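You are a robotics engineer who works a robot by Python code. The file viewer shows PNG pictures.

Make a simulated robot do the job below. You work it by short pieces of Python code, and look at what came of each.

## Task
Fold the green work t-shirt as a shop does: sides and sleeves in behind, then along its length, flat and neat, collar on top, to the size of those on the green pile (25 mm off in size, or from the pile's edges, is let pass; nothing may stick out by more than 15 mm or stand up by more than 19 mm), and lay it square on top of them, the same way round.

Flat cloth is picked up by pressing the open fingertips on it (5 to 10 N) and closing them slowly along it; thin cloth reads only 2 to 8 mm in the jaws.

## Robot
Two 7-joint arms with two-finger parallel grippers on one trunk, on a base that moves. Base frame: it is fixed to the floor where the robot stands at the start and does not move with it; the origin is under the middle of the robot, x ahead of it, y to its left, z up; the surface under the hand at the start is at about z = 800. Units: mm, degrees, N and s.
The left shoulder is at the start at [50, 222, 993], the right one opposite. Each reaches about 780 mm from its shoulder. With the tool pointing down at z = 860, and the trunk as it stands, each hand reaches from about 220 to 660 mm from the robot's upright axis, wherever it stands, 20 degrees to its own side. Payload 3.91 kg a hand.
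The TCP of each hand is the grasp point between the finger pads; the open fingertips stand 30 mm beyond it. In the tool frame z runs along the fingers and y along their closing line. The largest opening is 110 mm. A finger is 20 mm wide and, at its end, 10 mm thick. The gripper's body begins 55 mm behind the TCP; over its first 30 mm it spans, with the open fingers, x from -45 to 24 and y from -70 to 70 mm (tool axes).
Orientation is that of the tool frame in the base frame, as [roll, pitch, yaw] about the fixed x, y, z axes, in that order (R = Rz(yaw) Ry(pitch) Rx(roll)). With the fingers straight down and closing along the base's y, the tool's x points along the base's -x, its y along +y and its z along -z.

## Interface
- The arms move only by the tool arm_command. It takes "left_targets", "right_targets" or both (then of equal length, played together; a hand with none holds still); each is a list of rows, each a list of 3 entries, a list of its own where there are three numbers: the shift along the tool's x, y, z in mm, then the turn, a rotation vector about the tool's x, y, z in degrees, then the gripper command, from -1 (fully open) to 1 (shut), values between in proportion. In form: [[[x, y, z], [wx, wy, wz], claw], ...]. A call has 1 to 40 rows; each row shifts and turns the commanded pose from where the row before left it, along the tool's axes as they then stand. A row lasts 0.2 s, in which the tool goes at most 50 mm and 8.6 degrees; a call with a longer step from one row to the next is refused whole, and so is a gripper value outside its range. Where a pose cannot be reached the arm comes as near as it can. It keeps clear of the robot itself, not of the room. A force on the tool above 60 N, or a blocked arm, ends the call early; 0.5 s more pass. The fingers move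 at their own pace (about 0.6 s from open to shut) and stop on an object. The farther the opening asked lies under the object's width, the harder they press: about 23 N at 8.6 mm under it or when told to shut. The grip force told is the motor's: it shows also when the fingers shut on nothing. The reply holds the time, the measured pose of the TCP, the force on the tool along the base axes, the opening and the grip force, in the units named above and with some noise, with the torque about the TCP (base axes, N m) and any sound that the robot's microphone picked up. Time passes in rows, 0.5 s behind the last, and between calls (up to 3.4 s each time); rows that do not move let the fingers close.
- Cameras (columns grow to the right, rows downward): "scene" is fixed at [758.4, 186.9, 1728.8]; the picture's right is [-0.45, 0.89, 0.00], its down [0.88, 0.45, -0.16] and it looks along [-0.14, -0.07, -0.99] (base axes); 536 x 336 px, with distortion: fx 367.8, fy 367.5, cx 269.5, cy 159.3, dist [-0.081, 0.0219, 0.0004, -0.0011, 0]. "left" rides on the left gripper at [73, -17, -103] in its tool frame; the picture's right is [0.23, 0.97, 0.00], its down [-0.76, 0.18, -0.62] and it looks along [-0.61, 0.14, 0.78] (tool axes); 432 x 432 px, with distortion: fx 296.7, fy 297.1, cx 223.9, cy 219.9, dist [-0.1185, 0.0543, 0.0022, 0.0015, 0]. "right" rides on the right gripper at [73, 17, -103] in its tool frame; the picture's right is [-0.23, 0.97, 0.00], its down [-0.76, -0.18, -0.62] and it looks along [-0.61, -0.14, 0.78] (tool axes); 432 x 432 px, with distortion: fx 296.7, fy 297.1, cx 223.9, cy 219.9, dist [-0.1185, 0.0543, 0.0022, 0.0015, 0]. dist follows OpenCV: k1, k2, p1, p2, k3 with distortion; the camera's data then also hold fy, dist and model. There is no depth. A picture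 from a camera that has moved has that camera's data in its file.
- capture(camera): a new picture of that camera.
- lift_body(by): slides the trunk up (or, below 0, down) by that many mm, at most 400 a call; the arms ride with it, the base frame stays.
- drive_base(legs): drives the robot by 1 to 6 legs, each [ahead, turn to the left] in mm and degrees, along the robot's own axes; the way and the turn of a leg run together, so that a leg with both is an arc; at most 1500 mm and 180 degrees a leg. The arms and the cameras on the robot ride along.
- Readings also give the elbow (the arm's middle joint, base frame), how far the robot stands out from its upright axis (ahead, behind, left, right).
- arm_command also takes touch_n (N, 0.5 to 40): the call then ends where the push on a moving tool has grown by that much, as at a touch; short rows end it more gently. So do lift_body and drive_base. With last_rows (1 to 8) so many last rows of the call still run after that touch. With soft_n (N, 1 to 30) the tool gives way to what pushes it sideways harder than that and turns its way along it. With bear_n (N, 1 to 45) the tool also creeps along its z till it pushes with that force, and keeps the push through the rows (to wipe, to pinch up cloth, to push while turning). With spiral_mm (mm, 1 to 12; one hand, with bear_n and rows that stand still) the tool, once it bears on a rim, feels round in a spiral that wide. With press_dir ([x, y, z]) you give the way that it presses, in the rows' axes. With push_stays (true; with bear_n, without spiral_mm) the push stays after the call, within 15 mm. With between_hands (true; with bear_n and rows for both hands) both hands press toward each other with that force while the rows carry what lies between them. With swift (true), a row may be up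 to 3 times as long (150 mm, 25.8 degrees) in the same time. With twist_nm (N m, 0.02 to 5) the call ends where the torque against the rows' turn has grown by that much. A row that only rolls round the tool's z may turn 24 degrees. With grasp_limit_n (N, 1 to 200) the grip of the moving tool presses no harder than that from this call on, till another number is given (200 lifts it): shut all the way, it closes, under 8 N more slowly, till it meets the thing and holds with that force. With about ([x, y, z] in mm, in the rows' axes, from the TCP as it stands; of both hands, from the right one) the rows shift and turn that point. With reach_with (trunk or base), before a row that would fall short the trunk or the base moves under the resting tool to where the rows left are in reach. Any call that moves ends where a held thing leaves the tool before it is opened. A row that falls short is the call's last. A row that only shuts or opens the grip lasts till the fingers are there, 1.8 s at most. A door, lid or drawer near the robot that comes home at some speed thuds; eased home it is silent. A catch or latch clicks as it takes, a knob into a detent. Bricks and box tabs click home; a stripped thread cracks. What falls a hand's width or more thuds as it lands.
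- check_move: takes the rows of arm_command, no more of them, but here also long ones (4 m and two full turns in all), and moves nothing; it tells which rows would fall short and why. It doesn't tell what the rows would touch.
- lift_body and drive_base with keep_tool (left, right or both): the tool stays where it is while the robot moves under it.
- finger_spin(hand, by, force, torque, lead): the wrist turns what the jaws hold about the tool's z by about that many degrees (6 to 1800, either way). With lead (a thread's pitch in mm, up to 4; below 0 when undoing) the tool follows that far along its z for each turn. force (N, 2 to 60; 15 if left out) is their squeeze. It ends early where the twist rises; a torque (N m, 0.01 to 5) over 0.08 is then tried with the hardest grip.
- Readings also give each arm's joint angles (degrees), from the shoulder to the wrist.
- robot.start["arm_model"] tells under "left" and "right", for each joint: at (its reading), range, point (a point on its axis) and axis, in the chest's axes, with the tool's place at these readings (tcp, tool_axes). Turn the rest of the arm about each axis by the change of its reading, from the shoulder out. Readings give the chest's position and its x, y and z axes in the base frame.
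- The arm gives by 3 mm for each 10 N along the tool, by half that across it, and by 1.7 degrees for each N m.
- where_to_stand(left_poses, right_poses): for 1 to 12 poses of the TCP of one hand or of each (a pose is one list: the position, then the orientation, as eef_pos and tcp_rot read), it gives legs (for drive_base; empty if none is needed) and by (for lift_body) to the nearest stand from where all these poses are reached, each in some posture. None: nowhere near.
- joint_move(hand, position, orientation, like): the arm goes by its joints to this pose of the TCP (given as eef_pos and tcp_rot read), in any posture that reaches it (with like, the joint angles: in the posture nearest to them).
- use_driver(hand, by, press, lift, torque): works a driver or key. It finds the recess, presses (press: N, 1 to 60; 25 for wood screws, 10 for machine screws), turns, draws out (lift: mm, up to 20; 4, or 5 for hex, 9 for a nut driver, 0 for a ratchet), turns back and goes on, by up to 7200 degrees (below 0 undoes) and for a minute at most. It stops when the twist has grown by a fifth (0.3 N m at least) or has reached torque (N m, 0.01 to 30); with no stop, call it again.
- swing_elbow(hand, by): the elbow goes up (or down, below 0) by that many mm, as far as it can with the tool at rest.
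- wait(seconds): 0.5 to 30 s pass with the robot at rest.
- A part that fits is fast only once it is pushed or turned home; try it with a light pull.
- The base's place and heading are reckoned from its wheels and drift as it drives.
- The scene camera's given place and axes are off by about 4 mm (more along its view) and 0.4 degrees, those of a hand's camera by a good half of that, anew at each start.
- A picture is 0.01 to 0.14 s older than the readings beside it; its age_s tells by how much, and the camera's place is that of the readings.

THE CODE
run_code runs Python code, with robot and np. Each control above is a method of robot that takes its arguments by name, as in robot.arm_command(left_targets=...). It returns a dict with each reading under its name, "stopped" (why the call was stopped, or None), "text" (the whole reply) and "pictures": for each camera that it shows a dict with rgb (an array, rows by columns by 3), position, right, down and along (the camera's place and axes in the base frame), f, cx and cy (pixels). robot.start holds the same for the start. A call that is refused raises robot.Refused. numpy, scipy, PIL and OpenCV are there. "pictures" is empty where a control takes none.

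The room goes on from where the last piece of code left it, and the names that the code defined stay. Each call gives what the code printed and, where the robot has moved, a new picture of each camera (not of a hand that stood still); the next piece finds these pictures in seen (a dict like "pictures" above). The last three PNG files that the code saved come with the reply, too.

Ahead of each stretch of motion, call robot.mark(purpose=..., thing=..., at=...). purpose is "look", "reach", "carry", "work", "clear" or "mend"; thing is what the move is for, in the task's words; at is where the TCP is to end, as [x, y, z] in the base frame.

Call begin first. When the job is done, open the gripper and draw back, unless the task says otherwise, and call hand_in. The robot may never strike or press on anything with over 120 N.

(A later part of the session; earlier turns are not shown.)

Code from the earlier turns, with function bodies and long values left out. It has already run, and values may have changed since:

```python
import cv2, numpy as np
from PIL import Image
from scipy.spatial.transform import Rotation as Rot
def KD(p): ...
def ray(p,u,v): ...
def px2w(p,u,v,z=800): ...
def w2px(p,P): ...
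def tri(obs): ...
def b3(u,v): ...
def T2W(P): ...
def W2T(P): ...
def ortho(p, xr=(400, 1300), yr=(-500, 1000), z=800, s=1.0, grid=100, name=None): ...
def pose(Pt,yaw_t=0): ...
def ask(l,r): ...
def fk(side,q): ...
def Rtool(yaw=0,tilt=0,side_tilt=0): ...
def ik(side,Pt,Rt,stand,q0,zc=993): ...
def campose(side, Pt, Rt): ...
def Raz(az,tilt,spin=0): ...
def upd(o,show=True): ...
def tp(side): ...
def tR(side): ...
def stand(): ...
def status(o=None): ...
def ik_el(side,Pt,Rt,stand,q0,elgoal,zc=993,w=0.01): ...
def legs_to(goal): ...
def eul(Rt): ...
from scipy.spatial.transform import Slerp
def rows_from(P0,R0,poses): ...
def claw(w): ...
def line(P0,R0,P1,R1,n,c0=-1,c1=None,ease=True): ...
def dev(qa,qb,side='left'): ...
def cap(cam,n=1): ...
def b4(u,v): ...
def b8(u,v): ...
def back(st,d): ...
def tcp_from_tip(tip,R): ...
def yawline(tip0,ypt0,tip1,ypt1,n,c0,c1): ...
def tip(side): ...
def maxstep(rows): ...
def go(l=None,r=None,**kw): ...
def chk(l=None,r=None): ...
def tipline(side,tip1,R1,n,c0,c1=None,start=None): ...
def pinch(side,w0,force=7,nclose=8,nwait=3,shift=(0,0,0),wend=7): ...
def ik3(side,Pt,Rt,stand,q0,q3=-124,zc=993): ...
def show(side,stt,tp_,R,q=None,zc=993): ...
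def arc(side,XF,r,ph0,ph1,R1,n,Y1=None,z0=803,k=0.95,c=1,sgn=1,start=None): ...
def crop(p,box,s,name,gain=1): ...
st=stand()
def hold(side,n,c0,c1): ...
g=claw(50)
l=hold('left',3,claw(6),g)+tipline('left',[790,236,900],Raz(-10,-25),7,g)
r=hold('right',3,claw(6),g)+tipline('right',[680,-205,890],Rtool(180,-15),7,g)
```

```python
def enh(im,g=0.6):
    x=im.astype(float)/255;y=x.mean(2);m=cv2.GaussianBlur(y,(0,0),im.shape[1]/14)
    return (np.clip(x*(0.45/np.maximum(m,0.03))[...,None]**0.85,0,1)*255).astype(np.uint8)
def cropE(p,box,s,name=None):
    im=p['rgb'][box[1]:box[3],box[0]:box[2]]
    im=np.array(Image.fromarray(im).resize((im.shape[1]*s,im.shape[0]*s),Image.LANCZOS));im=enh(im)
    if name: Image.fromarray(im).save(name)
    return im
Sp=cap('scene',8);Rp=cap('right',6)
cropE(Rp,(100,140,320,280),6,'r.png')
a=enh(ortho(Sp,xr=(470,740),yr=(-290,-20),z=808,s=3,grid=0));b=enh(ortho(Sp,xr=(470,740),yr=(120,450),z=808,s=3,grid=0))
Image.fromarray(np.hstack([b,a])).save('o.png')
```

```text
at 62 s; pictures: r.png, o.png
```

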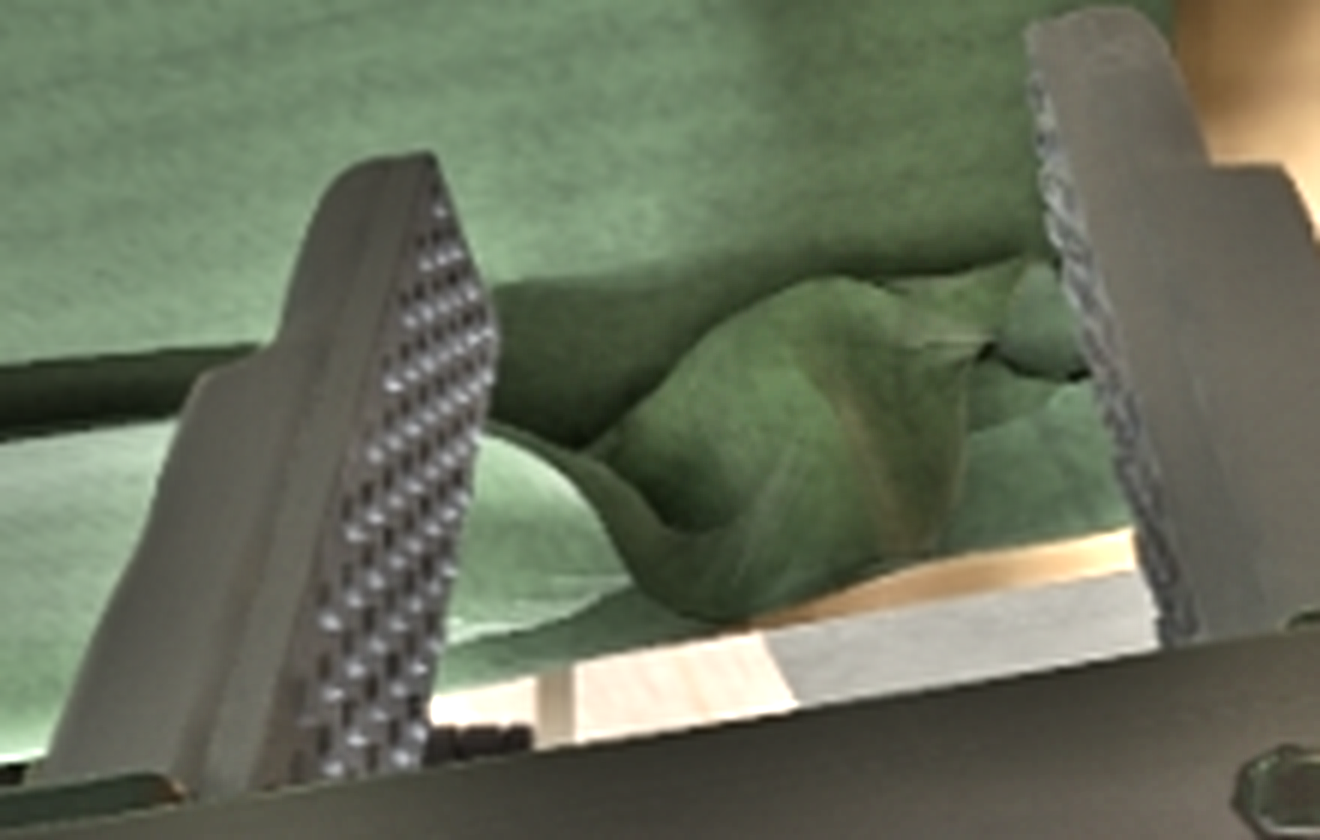

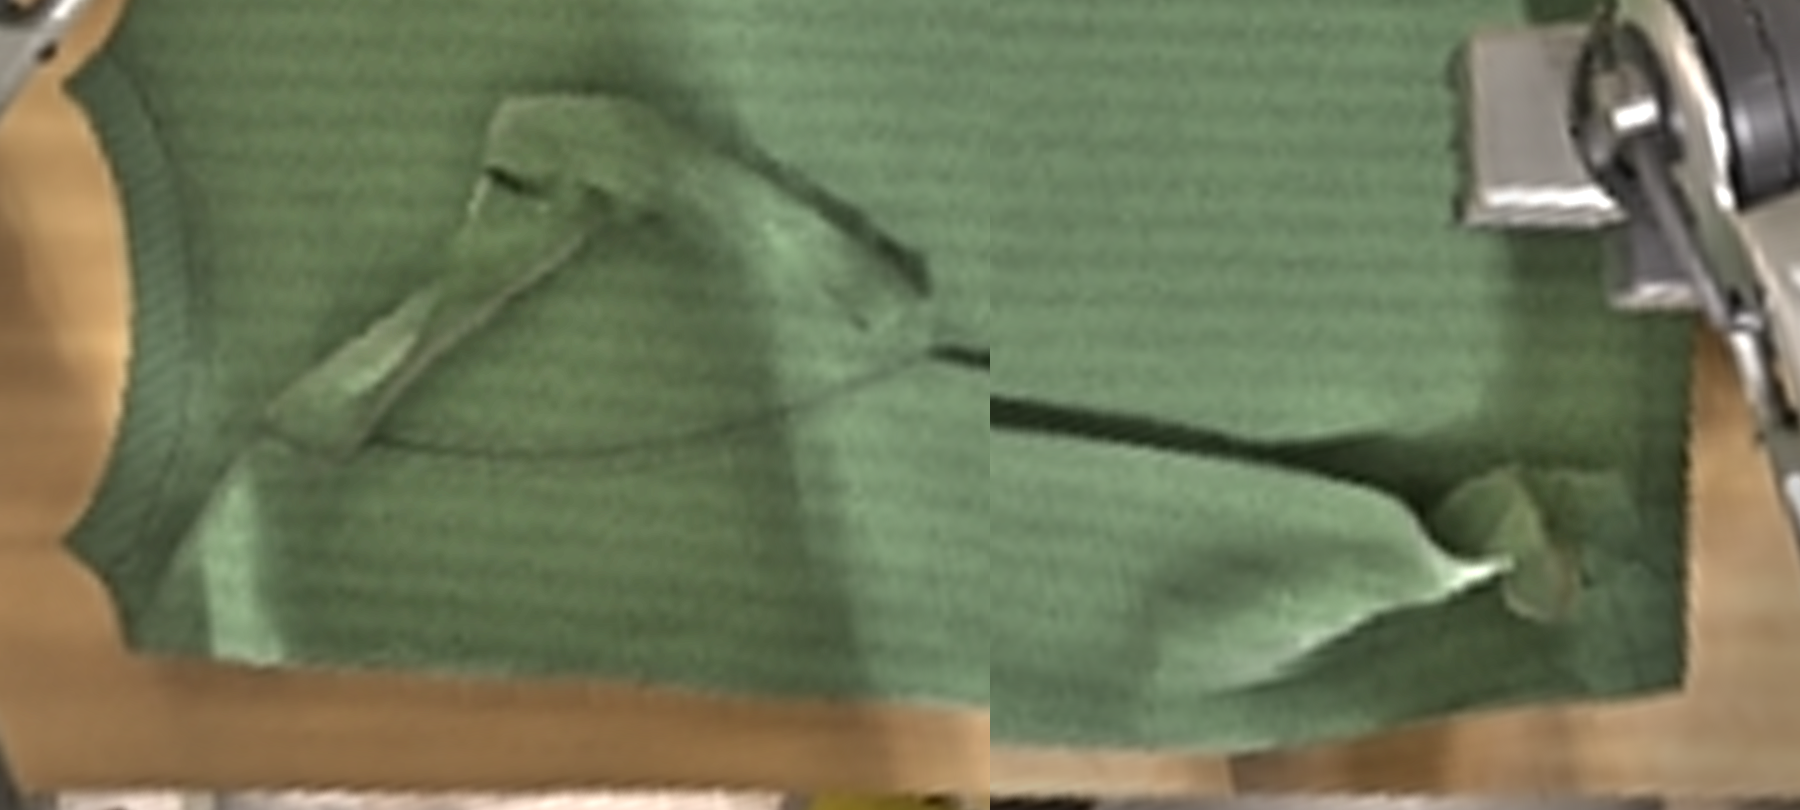

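```python
# offset reckoned - scene, from table edge and hem line seen by the right camera
def c6(u,v,box=(100,140),s=6): return (box[0]+(u+.5)/s-.5,box[1]+(v+.5)/s-.5)
for uv in ((900,572),(1130,530)): print('edge',W2T(px2w(Rp,*c6(*uv))).round(1))
print('hem',W2T(px2w(Rp,296,5,803)).round(1),W2T(px2w(Rp,295,135,803)).round(1))
OFF=np.array([-7,-3,0.])
def scn(p):
    q=dict(p);q['position']=p['position']+T2W(OFF);return q
So=scn(Sp)
def sc_uv(X,Y,z=808): return w2px(Sp,T2W([X,Y,z]))[0]
for nm,(X,Y),uv in (('bright tip',(551,-191.7),(745,622)),('round',(533,-206.7),(860,580)),('corner',(540,-216),(935,555)),('hemfold',(580,-228),(1025,262)),('bulge',(584,-195),(830,278)),('edge',(568,-160),(560,455))):
    P,e=tri([(So,*sc_uv(X,Y)),(Rp,*c6(*uv))]);print(nm,W2T(P).round(1),np.round(e,1))
```

```text
edge [ 483.2 -198.6  800. ]
edge [ 483.5 -245.3  800. ]
hem [ 718.4 -262.7  803. ] [ 622.1 -257.9  803. ]
bright tip [ 557.  -183.1  854.7] [3.7 3.7]
round [ 535.1 -199.9  836.5] [4.5 4.5]
corner [ 541.2 -211.1  837.2] [2.1 2.1]
hemfold [ 572.3 -231.8  805. ] [0.2 0.2]
bulge [ 575.5 -200.   802.7] [1.1 1.1]
edge [ 566.8 -157.1  824.1] [4.1 4.1]
at 62 s; pictures: none, as the robot has not moved
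```

```python
OFF=np.array([-3,-3,0.])
robot.mark(purpose='mend',thing='green work t-shirt (curled hem corner)',at=T2W([545,-208,900]).round().tolist())
upd(robot.drive_base(legs=[[-105,0]]))
n=12
r=yawline(tip('right'),(-180,-15),[543,-208,872],(-90,0),n,claw(50),claw(50))
l=tipline('left',[570,345,880],Raz(0,10),n,claw(50),claw(30))
st=stand();show('right',st,[543,-208,822],Rtool(-90,0));show('right',st,[600,-243,815],Rtool(-90,-20))
if chk(l,r):
    o=go(l,r)
    Rp=cap('right',4);Lp=cap('left',4)
    cropE(Rp,(60,0,400,280),4,'r.png');cropE(Lp,(0,0,432,270),3,'l.png')
```

```text
stopped: None t 63.2
  left [702.9 263.8 926.5] F [ 0.8 -1.2 -1.1] w 49.9 gf 0.0 elb [ 542.  406. 1098.] q [ 116.   31. -122.   58.  129. -111.   28.]
  right [ 587.7 -174.9  919.9] F [ 1.   0.8 -0.4] w 49.5 gf 0.0 elb [ 358. -249. 1110.] q [ 116.   22. -117.   64.  -57.  101.   19.]
  stand [156.6 145.9 -17. ] chest [110.2, 182.4, 993.0]
right [157. 146. -17.] [ 543 -208  822] [ 121.   42. -124.   95.  -68.   77.  -63.] 0.0 [ 283. -319. 1102.]
right [157. 146. -17.] [ 600 -243  815] [ 104.   17. -124.   42.  -58.  101.  -88.] 0.0 [ 389. -233. 1054.]
L (np.float64(16.7), np.float64(3.8))
R (np.float64(6.1), np.float64(7.73))
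every row is in reach
stopped: None t 66.1
  left [564.7 345.2 909.8] F [ 3.5  0.9 -2.3] w 30.0 gf 0.1 elb [ 407.  600. 1049.] q [ 143.   78. -123.  130.  101.  -94.   67.]
  right [ 542.8 -207.7  901.7] F [ 0.7  0.1 -0.6] w 49.5 gf 0.1 elb [ 281. -330. 1082.] q [ 115.   44. -106.   92.  -72.   91.  -61.]
  stand [156.2 146.  -17. ] chest [109.9, 182.4, 992.3]
at 66 s; pictures: scene, right, left, r.png, l.png
```

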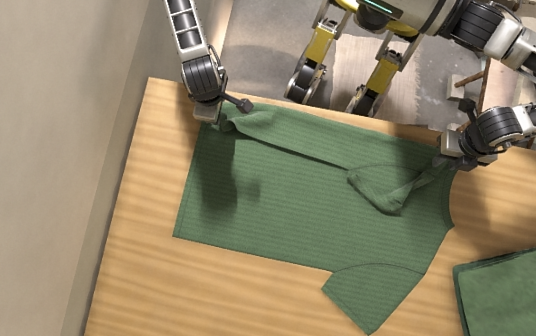

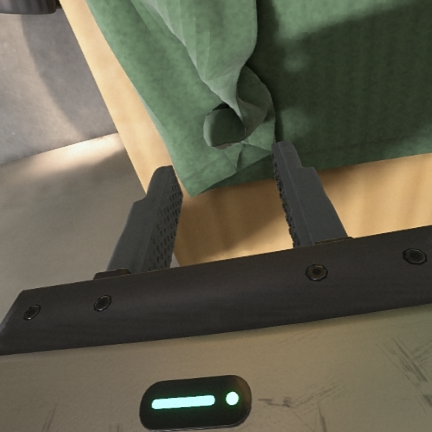

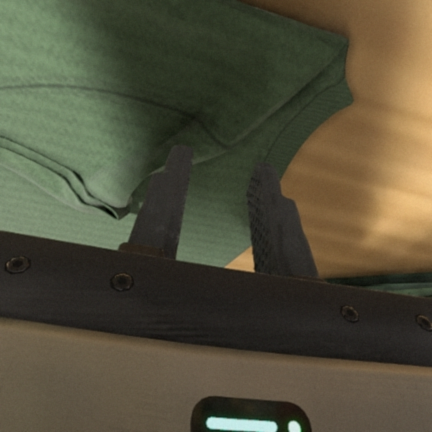

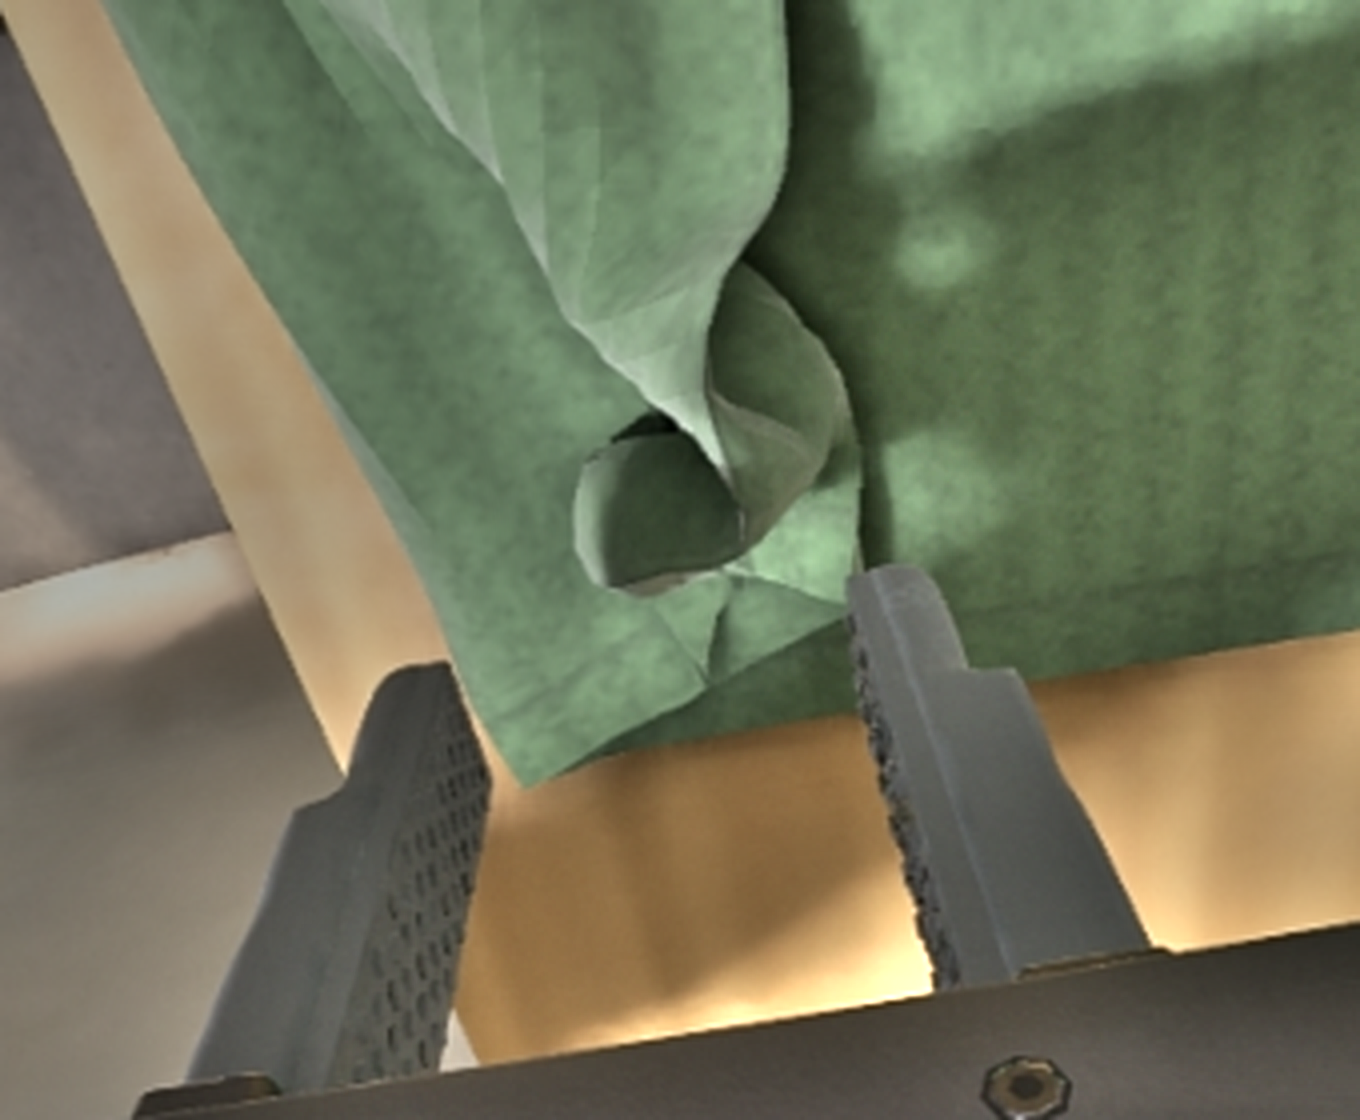

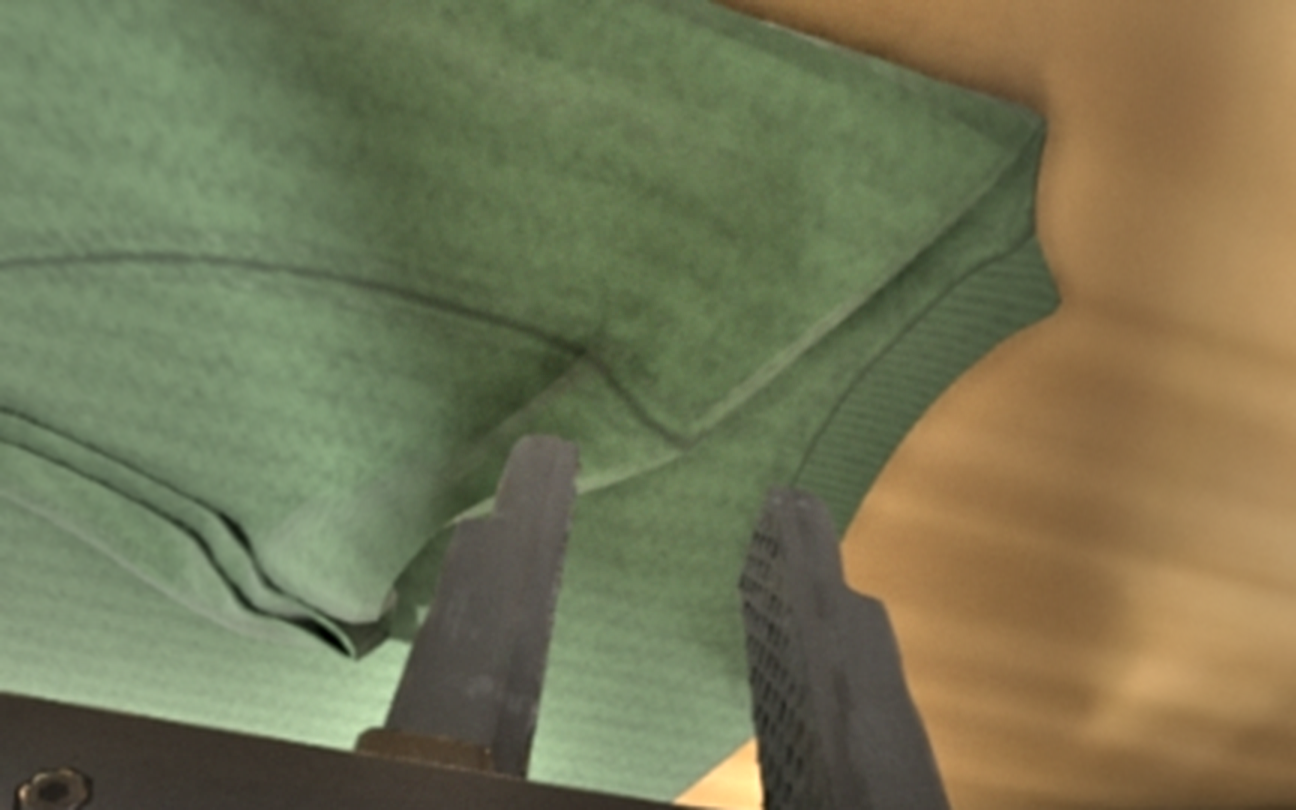

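```python
Sp=cap('scene',6);So=scn(Sp)
def c4(u,v): return c6(u,v,(60,0),4)
for nm,uv in {'rimA':(610,588),'rimB':(578,500),'rimC':(612,440),'rimD':(745,540),'ridge':(720,470),'apex':(830,440)}.items():
    print(nm,[W2T(px2w(Rp,*c4(*uv),z))[:2].round().tolist() for z in (825,835,845)])
for nm,uv in {'foldcorner':(527,788),'hemA':(705,688),'hemB':(850,608),'bodyhem':(1350,633),'tabedge':(340,770),'tabedge2':(100,200)}.items():
    print(nm,W2T(px2w(Rp,*c4(*uv),803)).round())
def c3(u,v): return c6(u,v,(0,0),3)
for nm,uv in {'foldcorner':(1045,118),'neck':(1060,303),'seam':(688,447),'crease':(587,352),'tip':(355,657),'fold':(720,3)}.items():
    print(nm,[W2T(px2w(Lp,*c3(*uv),z))[:2].round().tolist() for z in (805,815,825,835)])
a=enh(ortho(Sp,xr=(470,740),yr=(-290,-20),z=808,s=3,grid=0));b=enh(ortho(Sp,xr=(470,740),yr=(120,450),z=808,s=3,grid=0))
Image.fromarray(np.hstack([b,a])).save('o.png')
```

```text
rimA [[533.0, -212.0], [534.0, -208.0], [536.0, -203.0]]
rimB [[532.0, -197.0], [533.0, -193.0], [535.0, -190.0]]
rimC [[539.0, -189.0], [540.0, -186.0], [541.0, -183.0]]
rimD [[556.0, -209.0], [556.0, -205.0], [556.0, -201.0]]
ridge [[554.0, -197.0], [555.0, -193.0], [555.0, -190.0]]
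apex [[571.0, -196.0], [571.0, -193.0], [570.0, -189.0]]
foldcorner [ 502. -260.  803.]
hemA [ 542. -246.  803.]
hemB [ 572. -235.  803.]
bodyhem [ 666. -261.  803.]
tabedge [ 466. -247.  803.]
tabedge2 [ 469. -139.  803.]
foldcorner [[512.0, 404.0], [510.0, 400.0], [508.0, 396.0], [506.0, 393.0]]
neck [[546.0, 427.0], [542.0, 422.0], [539.0, 417.0], [535.0, 412.0]]
seam [[607.0, 354.0], [600.0, 353.0], [593.0, 352.0], [586.0, 350.0]]
crease [[586.0, 324.0], [580.0, 325.0], [575.0, 325.0], [569.0, 325.0]]
tip [[716.0, 265.0], [703.0, 268.0], [691.0, 271.0], [679.0, 274.0]]
fold [[509.0, 337.0], [507.0, 336.0], [505.0, 336.0], [503.0, 335.0]]
at 66 s; pictures: o.png
```

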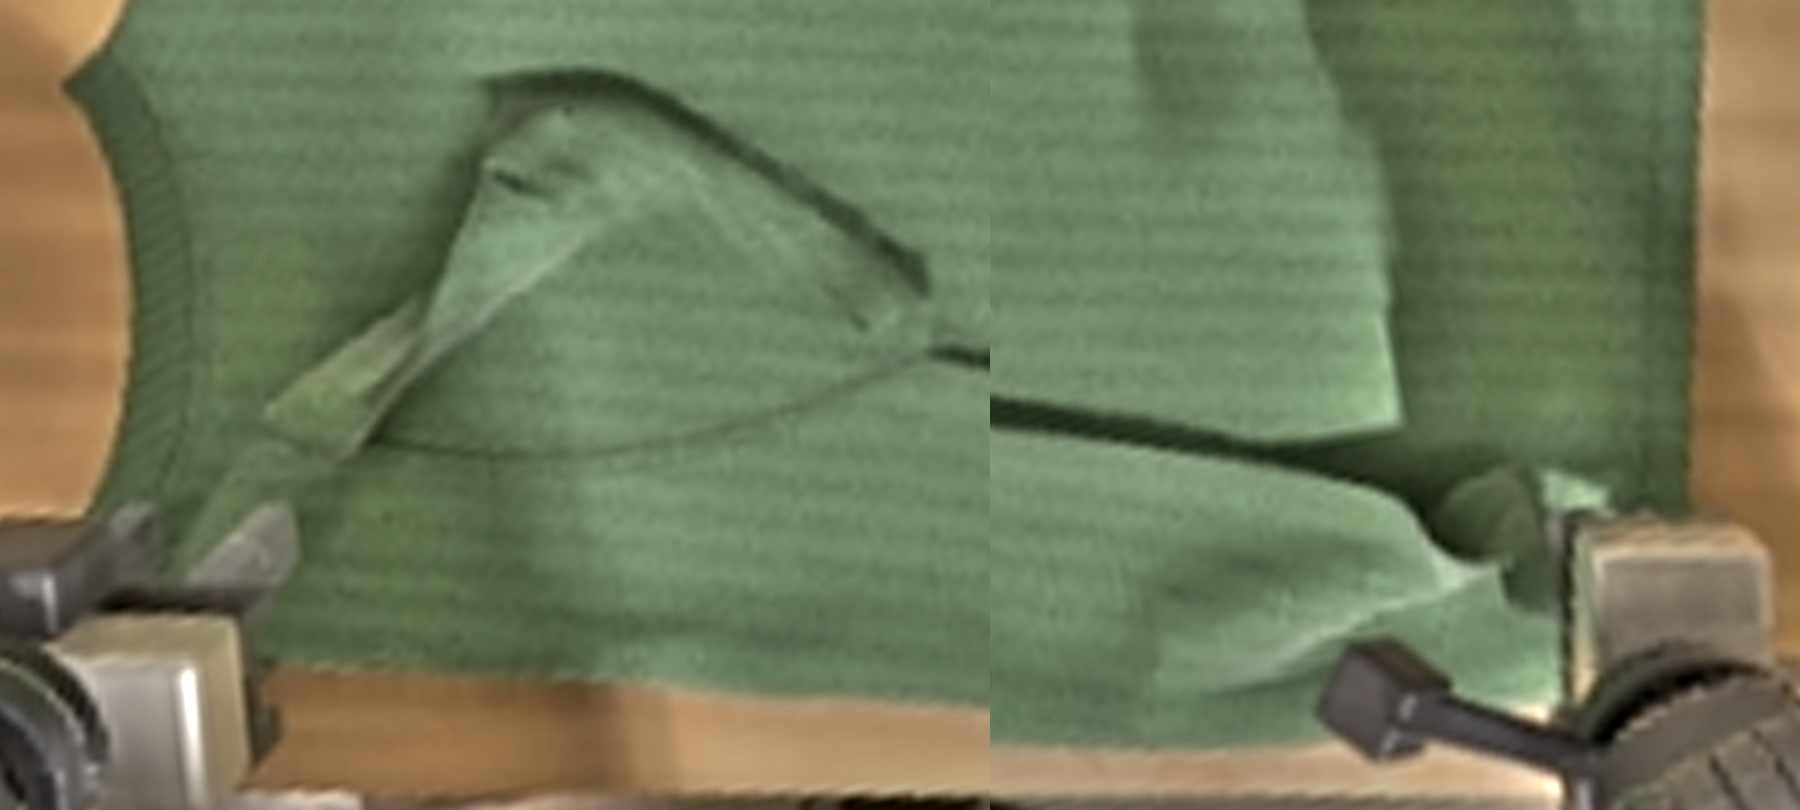

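```python
OFF=np.array([-8,-6,0.])
n=14
l=yawline(tip('left'),(0,10),[688,268,885],(-110,0),n,claw(30),claw(44))
r=tipline('right',[541,-203,850],Rtool(-90,0),4,claw(50),claw(36))
r+=tipline('right',[541,-203,823],Rtool(-90,0),4,claw(36),start=(np.array([541,-203,850.]),Rtool(-90,0)))
r+=[(r[-1][0],r[-1][1],claw(w)) for w in (27,18,9,0,0,0)]
if chk(l,r):
    robot.mark(purpose='mend',thing='green work t-shirt (curled hem corner and sleeve end)',at=T2W(r[-1][0]).round().tolist())
    o=go(l,r)
    Rp=cap('right',4);Lp=cap('left',4)
    cropE(Rp,(60,0,400,280),3,'r.png');cropE(Lp,(60,0,400,280),4,'l.png')
```

```text
L (np.float64(12.9), np.float64(7.91))
R (np.float64(8.0), np.float64(0.0))
every row is in reach
stopped: None t 69.4
  left [688.  268.6 915.2] F [ 0.2 -0.9 -0.2] w 44.1 gf 0.1 elb [ 505.  493. 1098.] q [ 122.   49. -115.   91.  110.  -90.  -55.]
  right [ 540.4 -203.   853.3] F [ 1.2 -1.3 -0.7] w 2.0 gf 22.6 elb [ 283. -333. 1067.] q [ 111.   45. -109.   96.  -76.   84.  -59.]
  stand [156.2 146.  -17. ] chest [109.8, 182.4, 993.8]
at 69 s; pictures: scene, right, left, r.png, l.png
```

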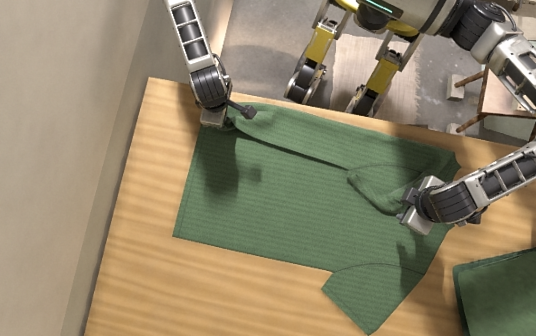

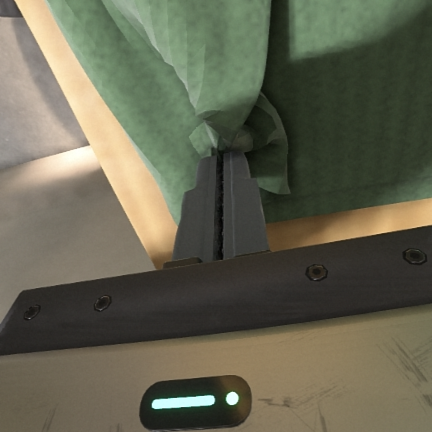

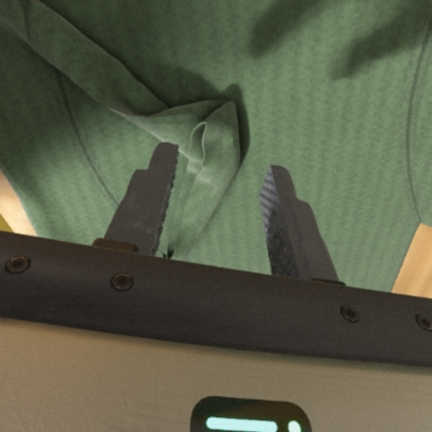

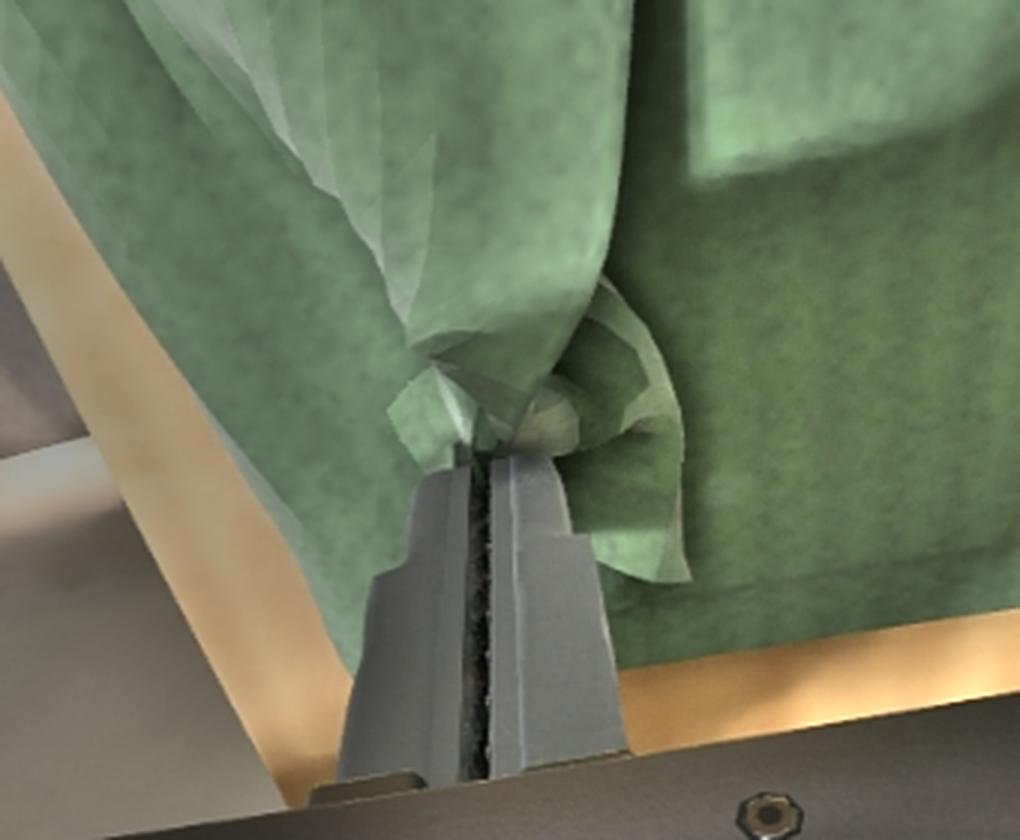

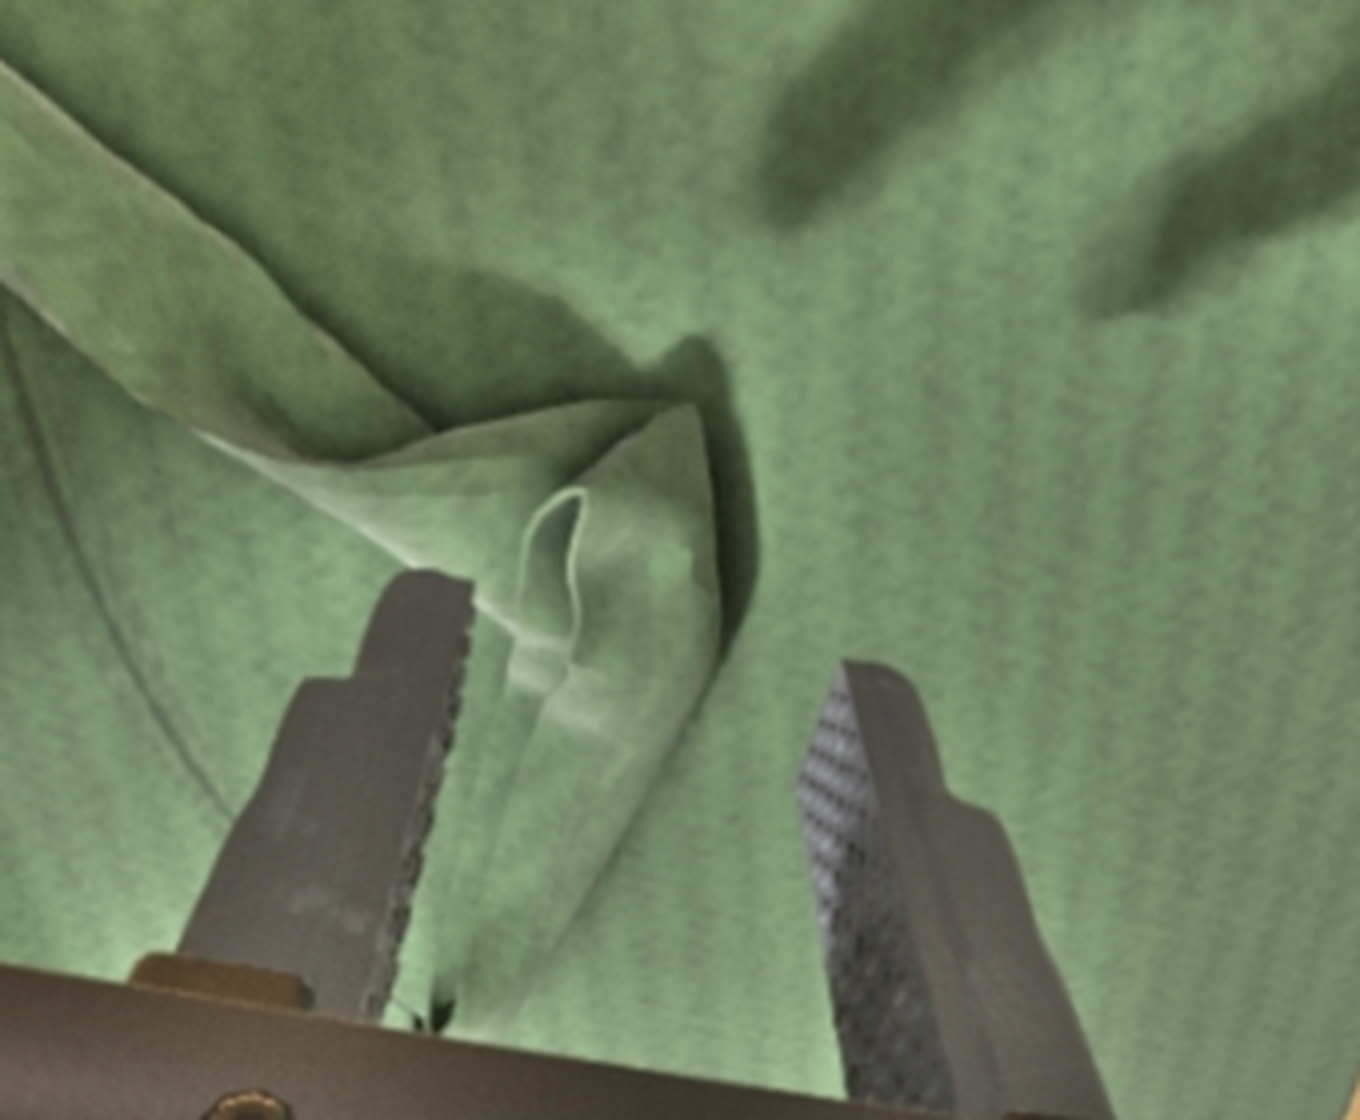

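```python
Lp2=Lp;Sp=cap('scene',6);So=scn(Sp)
P,e=tri([(So,*sc_uv(686,287)),(Lp2,*c4(580,490))]);print('tip',W2T(P).round(1),e)
P,e=tri([(So,*sc_uv(677,273)),(Lp2,*c4(550,625))]);print('slit end',W2T(P).round(1),e)
for nm,uv in {'tip':(580,490),'slitend':(550,630),'knee':(695,403),'bulge':(720,620),'hem2':(540,720),'hem3':(480,880),'lowcorner':(440,1020),'edgeA':(340,462),'edgeB':(440,430),'edgeC':(250,260)}.items():
    print(nm,[W2T(px2w(Lp2,*c4(*uv),z))[:2].round().tolist() for z in (810,820,830,840,850)])
```

```text
tip [677.9 274.5 827. ] [1.9773774198741956, 1.9773774198741545]
slit end [670.7 256.7 839.6] [1.8488415570383445, 1.8488415570384529]
tip [[674.0, 268.0], [675.0, 272.0], [676.0, 275.0], [677.0, 279.0], [678.0, 283.0]]
slitend [[664.0, 241.0], [666.0, 246.0], [667.0, 251.0], [669.0, 256.0], [670.0, 261.0]]
knee [[696.0, 281.0], [696.0, 284.0], [696.0, 287.0], [696.0, 290.0], [696.0, 293.0]]
bulge [[697.0, 240.0], [697.0, 244.0], [697.0, 249.0], [697.0, 254.0], [697.0, 259.0]]
hem2 [[659.0, 222.0], [660.0, 227.0], [662.0, 233.0], [664.0, 239.0], [666.0, 245.0]]
hem3 [[638.0, 182.0], [641.0, 190.0], [643.0, 197.0], [646.0, 205.0], [649.0, 213.0]]
lowcorner [[618.0, 139.0], [622.0, 149.0], [626.0, 159.0], [630.0, 169.0], [633.0, 178.0]]
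edgeA [[632.0, 279.0], [635.0, 282.0], [638.0, 285.0], [641.0, 288.0], [644.0, 291.0]]
edgeB [[651.0, 282.0], [654.0, 285.0], [656.0, 288.0], [658.0, 291.0], [660.0, 294.0]]
edgeC [[626.0, 314.0], [630.0, 316.0], [633.0, 317.0], [636.0, 318.0], [640.0, 320.0]]
at 69 s; pictures: none, as the robot has not moved
```

```python
Rg=Rtool(-110,0)
l=tipline('left',[676,244,850],Rg,3,claw(44),claw(52))+tipline('left',[676,244,819],Rg,4,claw(52),start=(np.array([676,244,850.]),Rg))
l+=[(l[-1][0],Rg,claw(w)) for w in (40,30,20,10,0,0,0)]
robot.mark(purpose='mend',thing='green work t-shirt (curled sleeve end)',at=T2W(l[-1][0]).round().tolist())
o=go(l=l)
Lp=cap('left',4);cropE(Lp,(60,0,400,280),3,'l.png')
st=stand()
for tl in (0,-15,-25):
    show('left',st,[709,230,815],Rtool(-110,tl));show('right',st,[585,-235,815],Rtool(-90,tl))
show('left',st,[485,236,1005],Rtool(-100,0));show('right',st,[480,-228,895],Rtool(-90,0));show('right',st,[490,-228,895],Rtool(-90,-20))
```

```text
stopped: None t 82.9
  left [675.7 243.7 849. ] F [ 0.8 -0.5  0. ] w 3.5 gf 6.1 elb [ 519.  481. 1079.] q [ 116.   47. -117.   96.  107.  -81.  -50.]
  right [ 540.5 -203.1  853.3] F [ 0.4 -0.8 -0.1] w 2.0 gf 23.6 elb [ 283. -333. 1067.] q [ 111.   45. -109.   96.  -76.   84.  -59.]
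  stand [156.2 146.  -17. ] chest [109.9, 182.4, 992.9]
left [156. 146. -17.] [709 230 815] [ 117.   39. -124.   86.  112.  -77.  -56.] 0.0 [ 530.  449. 1093.]
right [156. 146. -17.] [ 585 -235  815] [ 116.   36. -124.   80.  -66.   77.  -72.] 0.0 [ 310. -304. 1092.]
left [156. 146. -17.] [709 230 815] [ 112.   32. -124.   67.  126.  -89.  -68.] 0.0 [ 547.  411. 1078.]
right [156. 146. -17.] [ 585 -235  815] [ 110.   25. -124.   60.  -59.   93.  -81.] 0.0 [ 359. -265. 1076.]
left [156. 146. -17.] [709 230 815] [ 106.   26. -124.   51.  133. -100.  -75.] 0.0 [ 558.  378. 1058.]
right [156. 146. -17.] [ 585 -235  815] [ 104.   16. -124.   42.  -58.  106.  -88.] 0.0 [ 392. -229. 1050.]
left [156. 146. -17.] [ 485  236 1005] [ 163.   45. -124.  118.  141.  -91.  -25.] 0.0 [ 401.  511. 1202.]
right [156. 146. -17.] [ 480 -228  895] [ 134.   52. -124.  104.  -65.   87.  -64.] 0.0 [ 214. -340. 1121.]
right [156. 146. -17.] [ 490 -228  895] [ 125.   38. -124.   83.  -55.  102.  -71.] 0.0 [ 288. -304. 1125.]
at 83 s; pictures: scene, left, l.png
```

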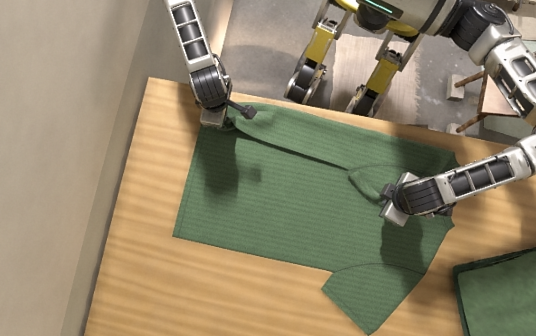

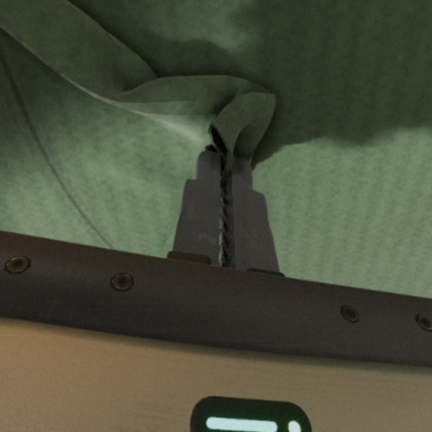

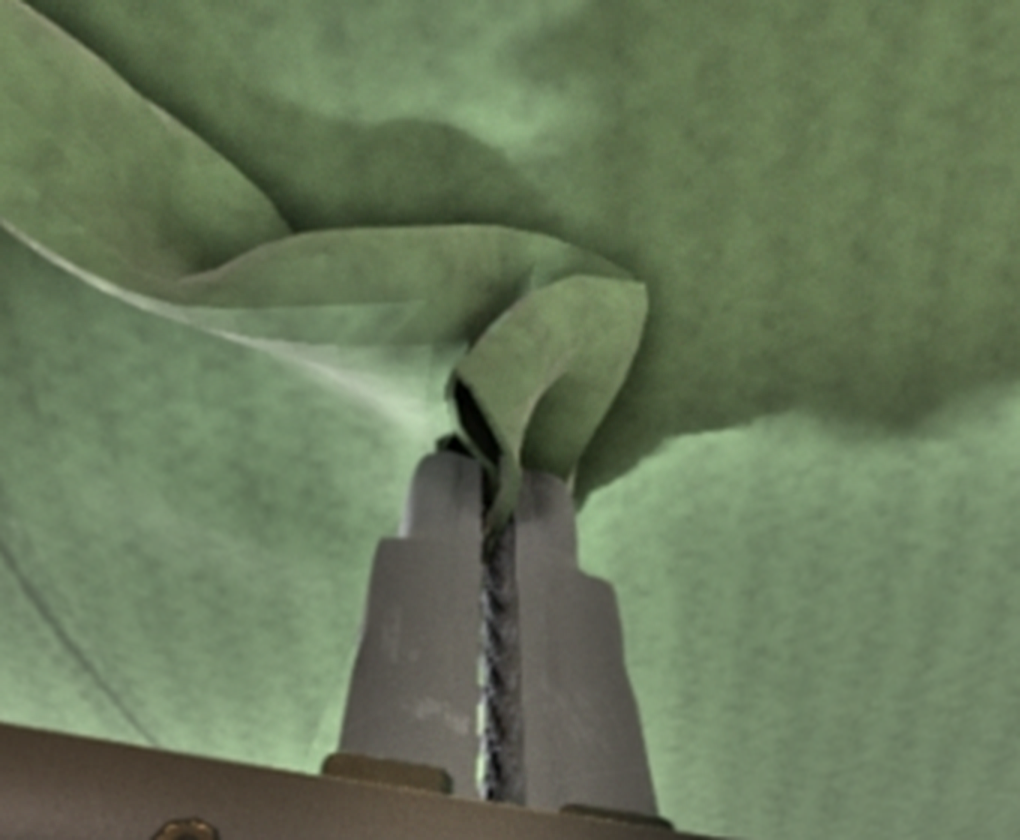

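```python
from scipy.interpolate import CubicSpline, PchipInterpolator
def spline(side,pts,R1,n,c0,c1=None,start=None):
    t0,R0=(tip(side),tR(side)) if start is None else start
    c1=c0 if c1 is None else c1
    P=np.array([t0]+[np.array(p,float) for p in pts]);d=np.r_[0,np.cumsum(np.linalg.norm(np.diff(P,axis=0),axis=1))];d/=d[-1]
    cs=CubicSpline(d,P,bc_type='natural');sl=Slerp([0,1],Rot.from_matrix([R0,R1]));out=[]
    for i in range(1,n+1):
        t=i/n;s=min(1,0.6*t+0.4*(3*t*t-2*t**3));R=sl(s).as_matrix();out.append((tcp_from_tip(cs(s),R),R,c0+(c1-c0)*t))
    return out
l=spline('left',[[668,238,900],[590,234,975],[485,236,1005]],Rtool(-110,0),13,1)
r=spline('right',[[545,-218,860],[520,-226,885],[482,-228,895]],Rtool(-90,-8),13,1)
if chk(l,r):
    robot.mark(purpose='mend',thing='green work t-shirt (lay near side in anew)',at=T2W(l[-1][0]).round().tolist())
    o=go(l,r)
    Sp=cap('scene',4);Image.fromarray(enh(ortho(Sp,xr=(400,800),yr=(-350,500),z=805,s=2,grid=50))).save('o.png')
    Rp=cap('right',3);Lp=cap('left',3);cropE(Rp,(0,0,432,280),3,'r.png');cropE(Lp,(0,0,432,280),3,'l.png')
```

```text
L (np.float64(28.8), np.float64(0.04))
R (np.float64(10.8), np.float64(0.74))
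every row is in reach
stopped: None t 86.0
  left [ 484.4  237.1 1034.3] F [ 1.5  1.2 -2.1] w 3.5 gf 6.1 elb [ 448.  517. 1157.] q [ 145.   51. -102.  119.  134. -100.  -25.]
  right [ 486.2 -228.3  925.6] F [ 0.5 -1.2  1.3] w 2.0 gf 22.9 elb [ 249. -343. 1087.] q [ 119.   50. -107.   97.  -68.  101.  -62.]
  stand [156.2 146.  -17. ] chest [110.0, 182.3, 993.0]
at 87 s; pictures: scene, right, left, o.png, r.png, l.png
```

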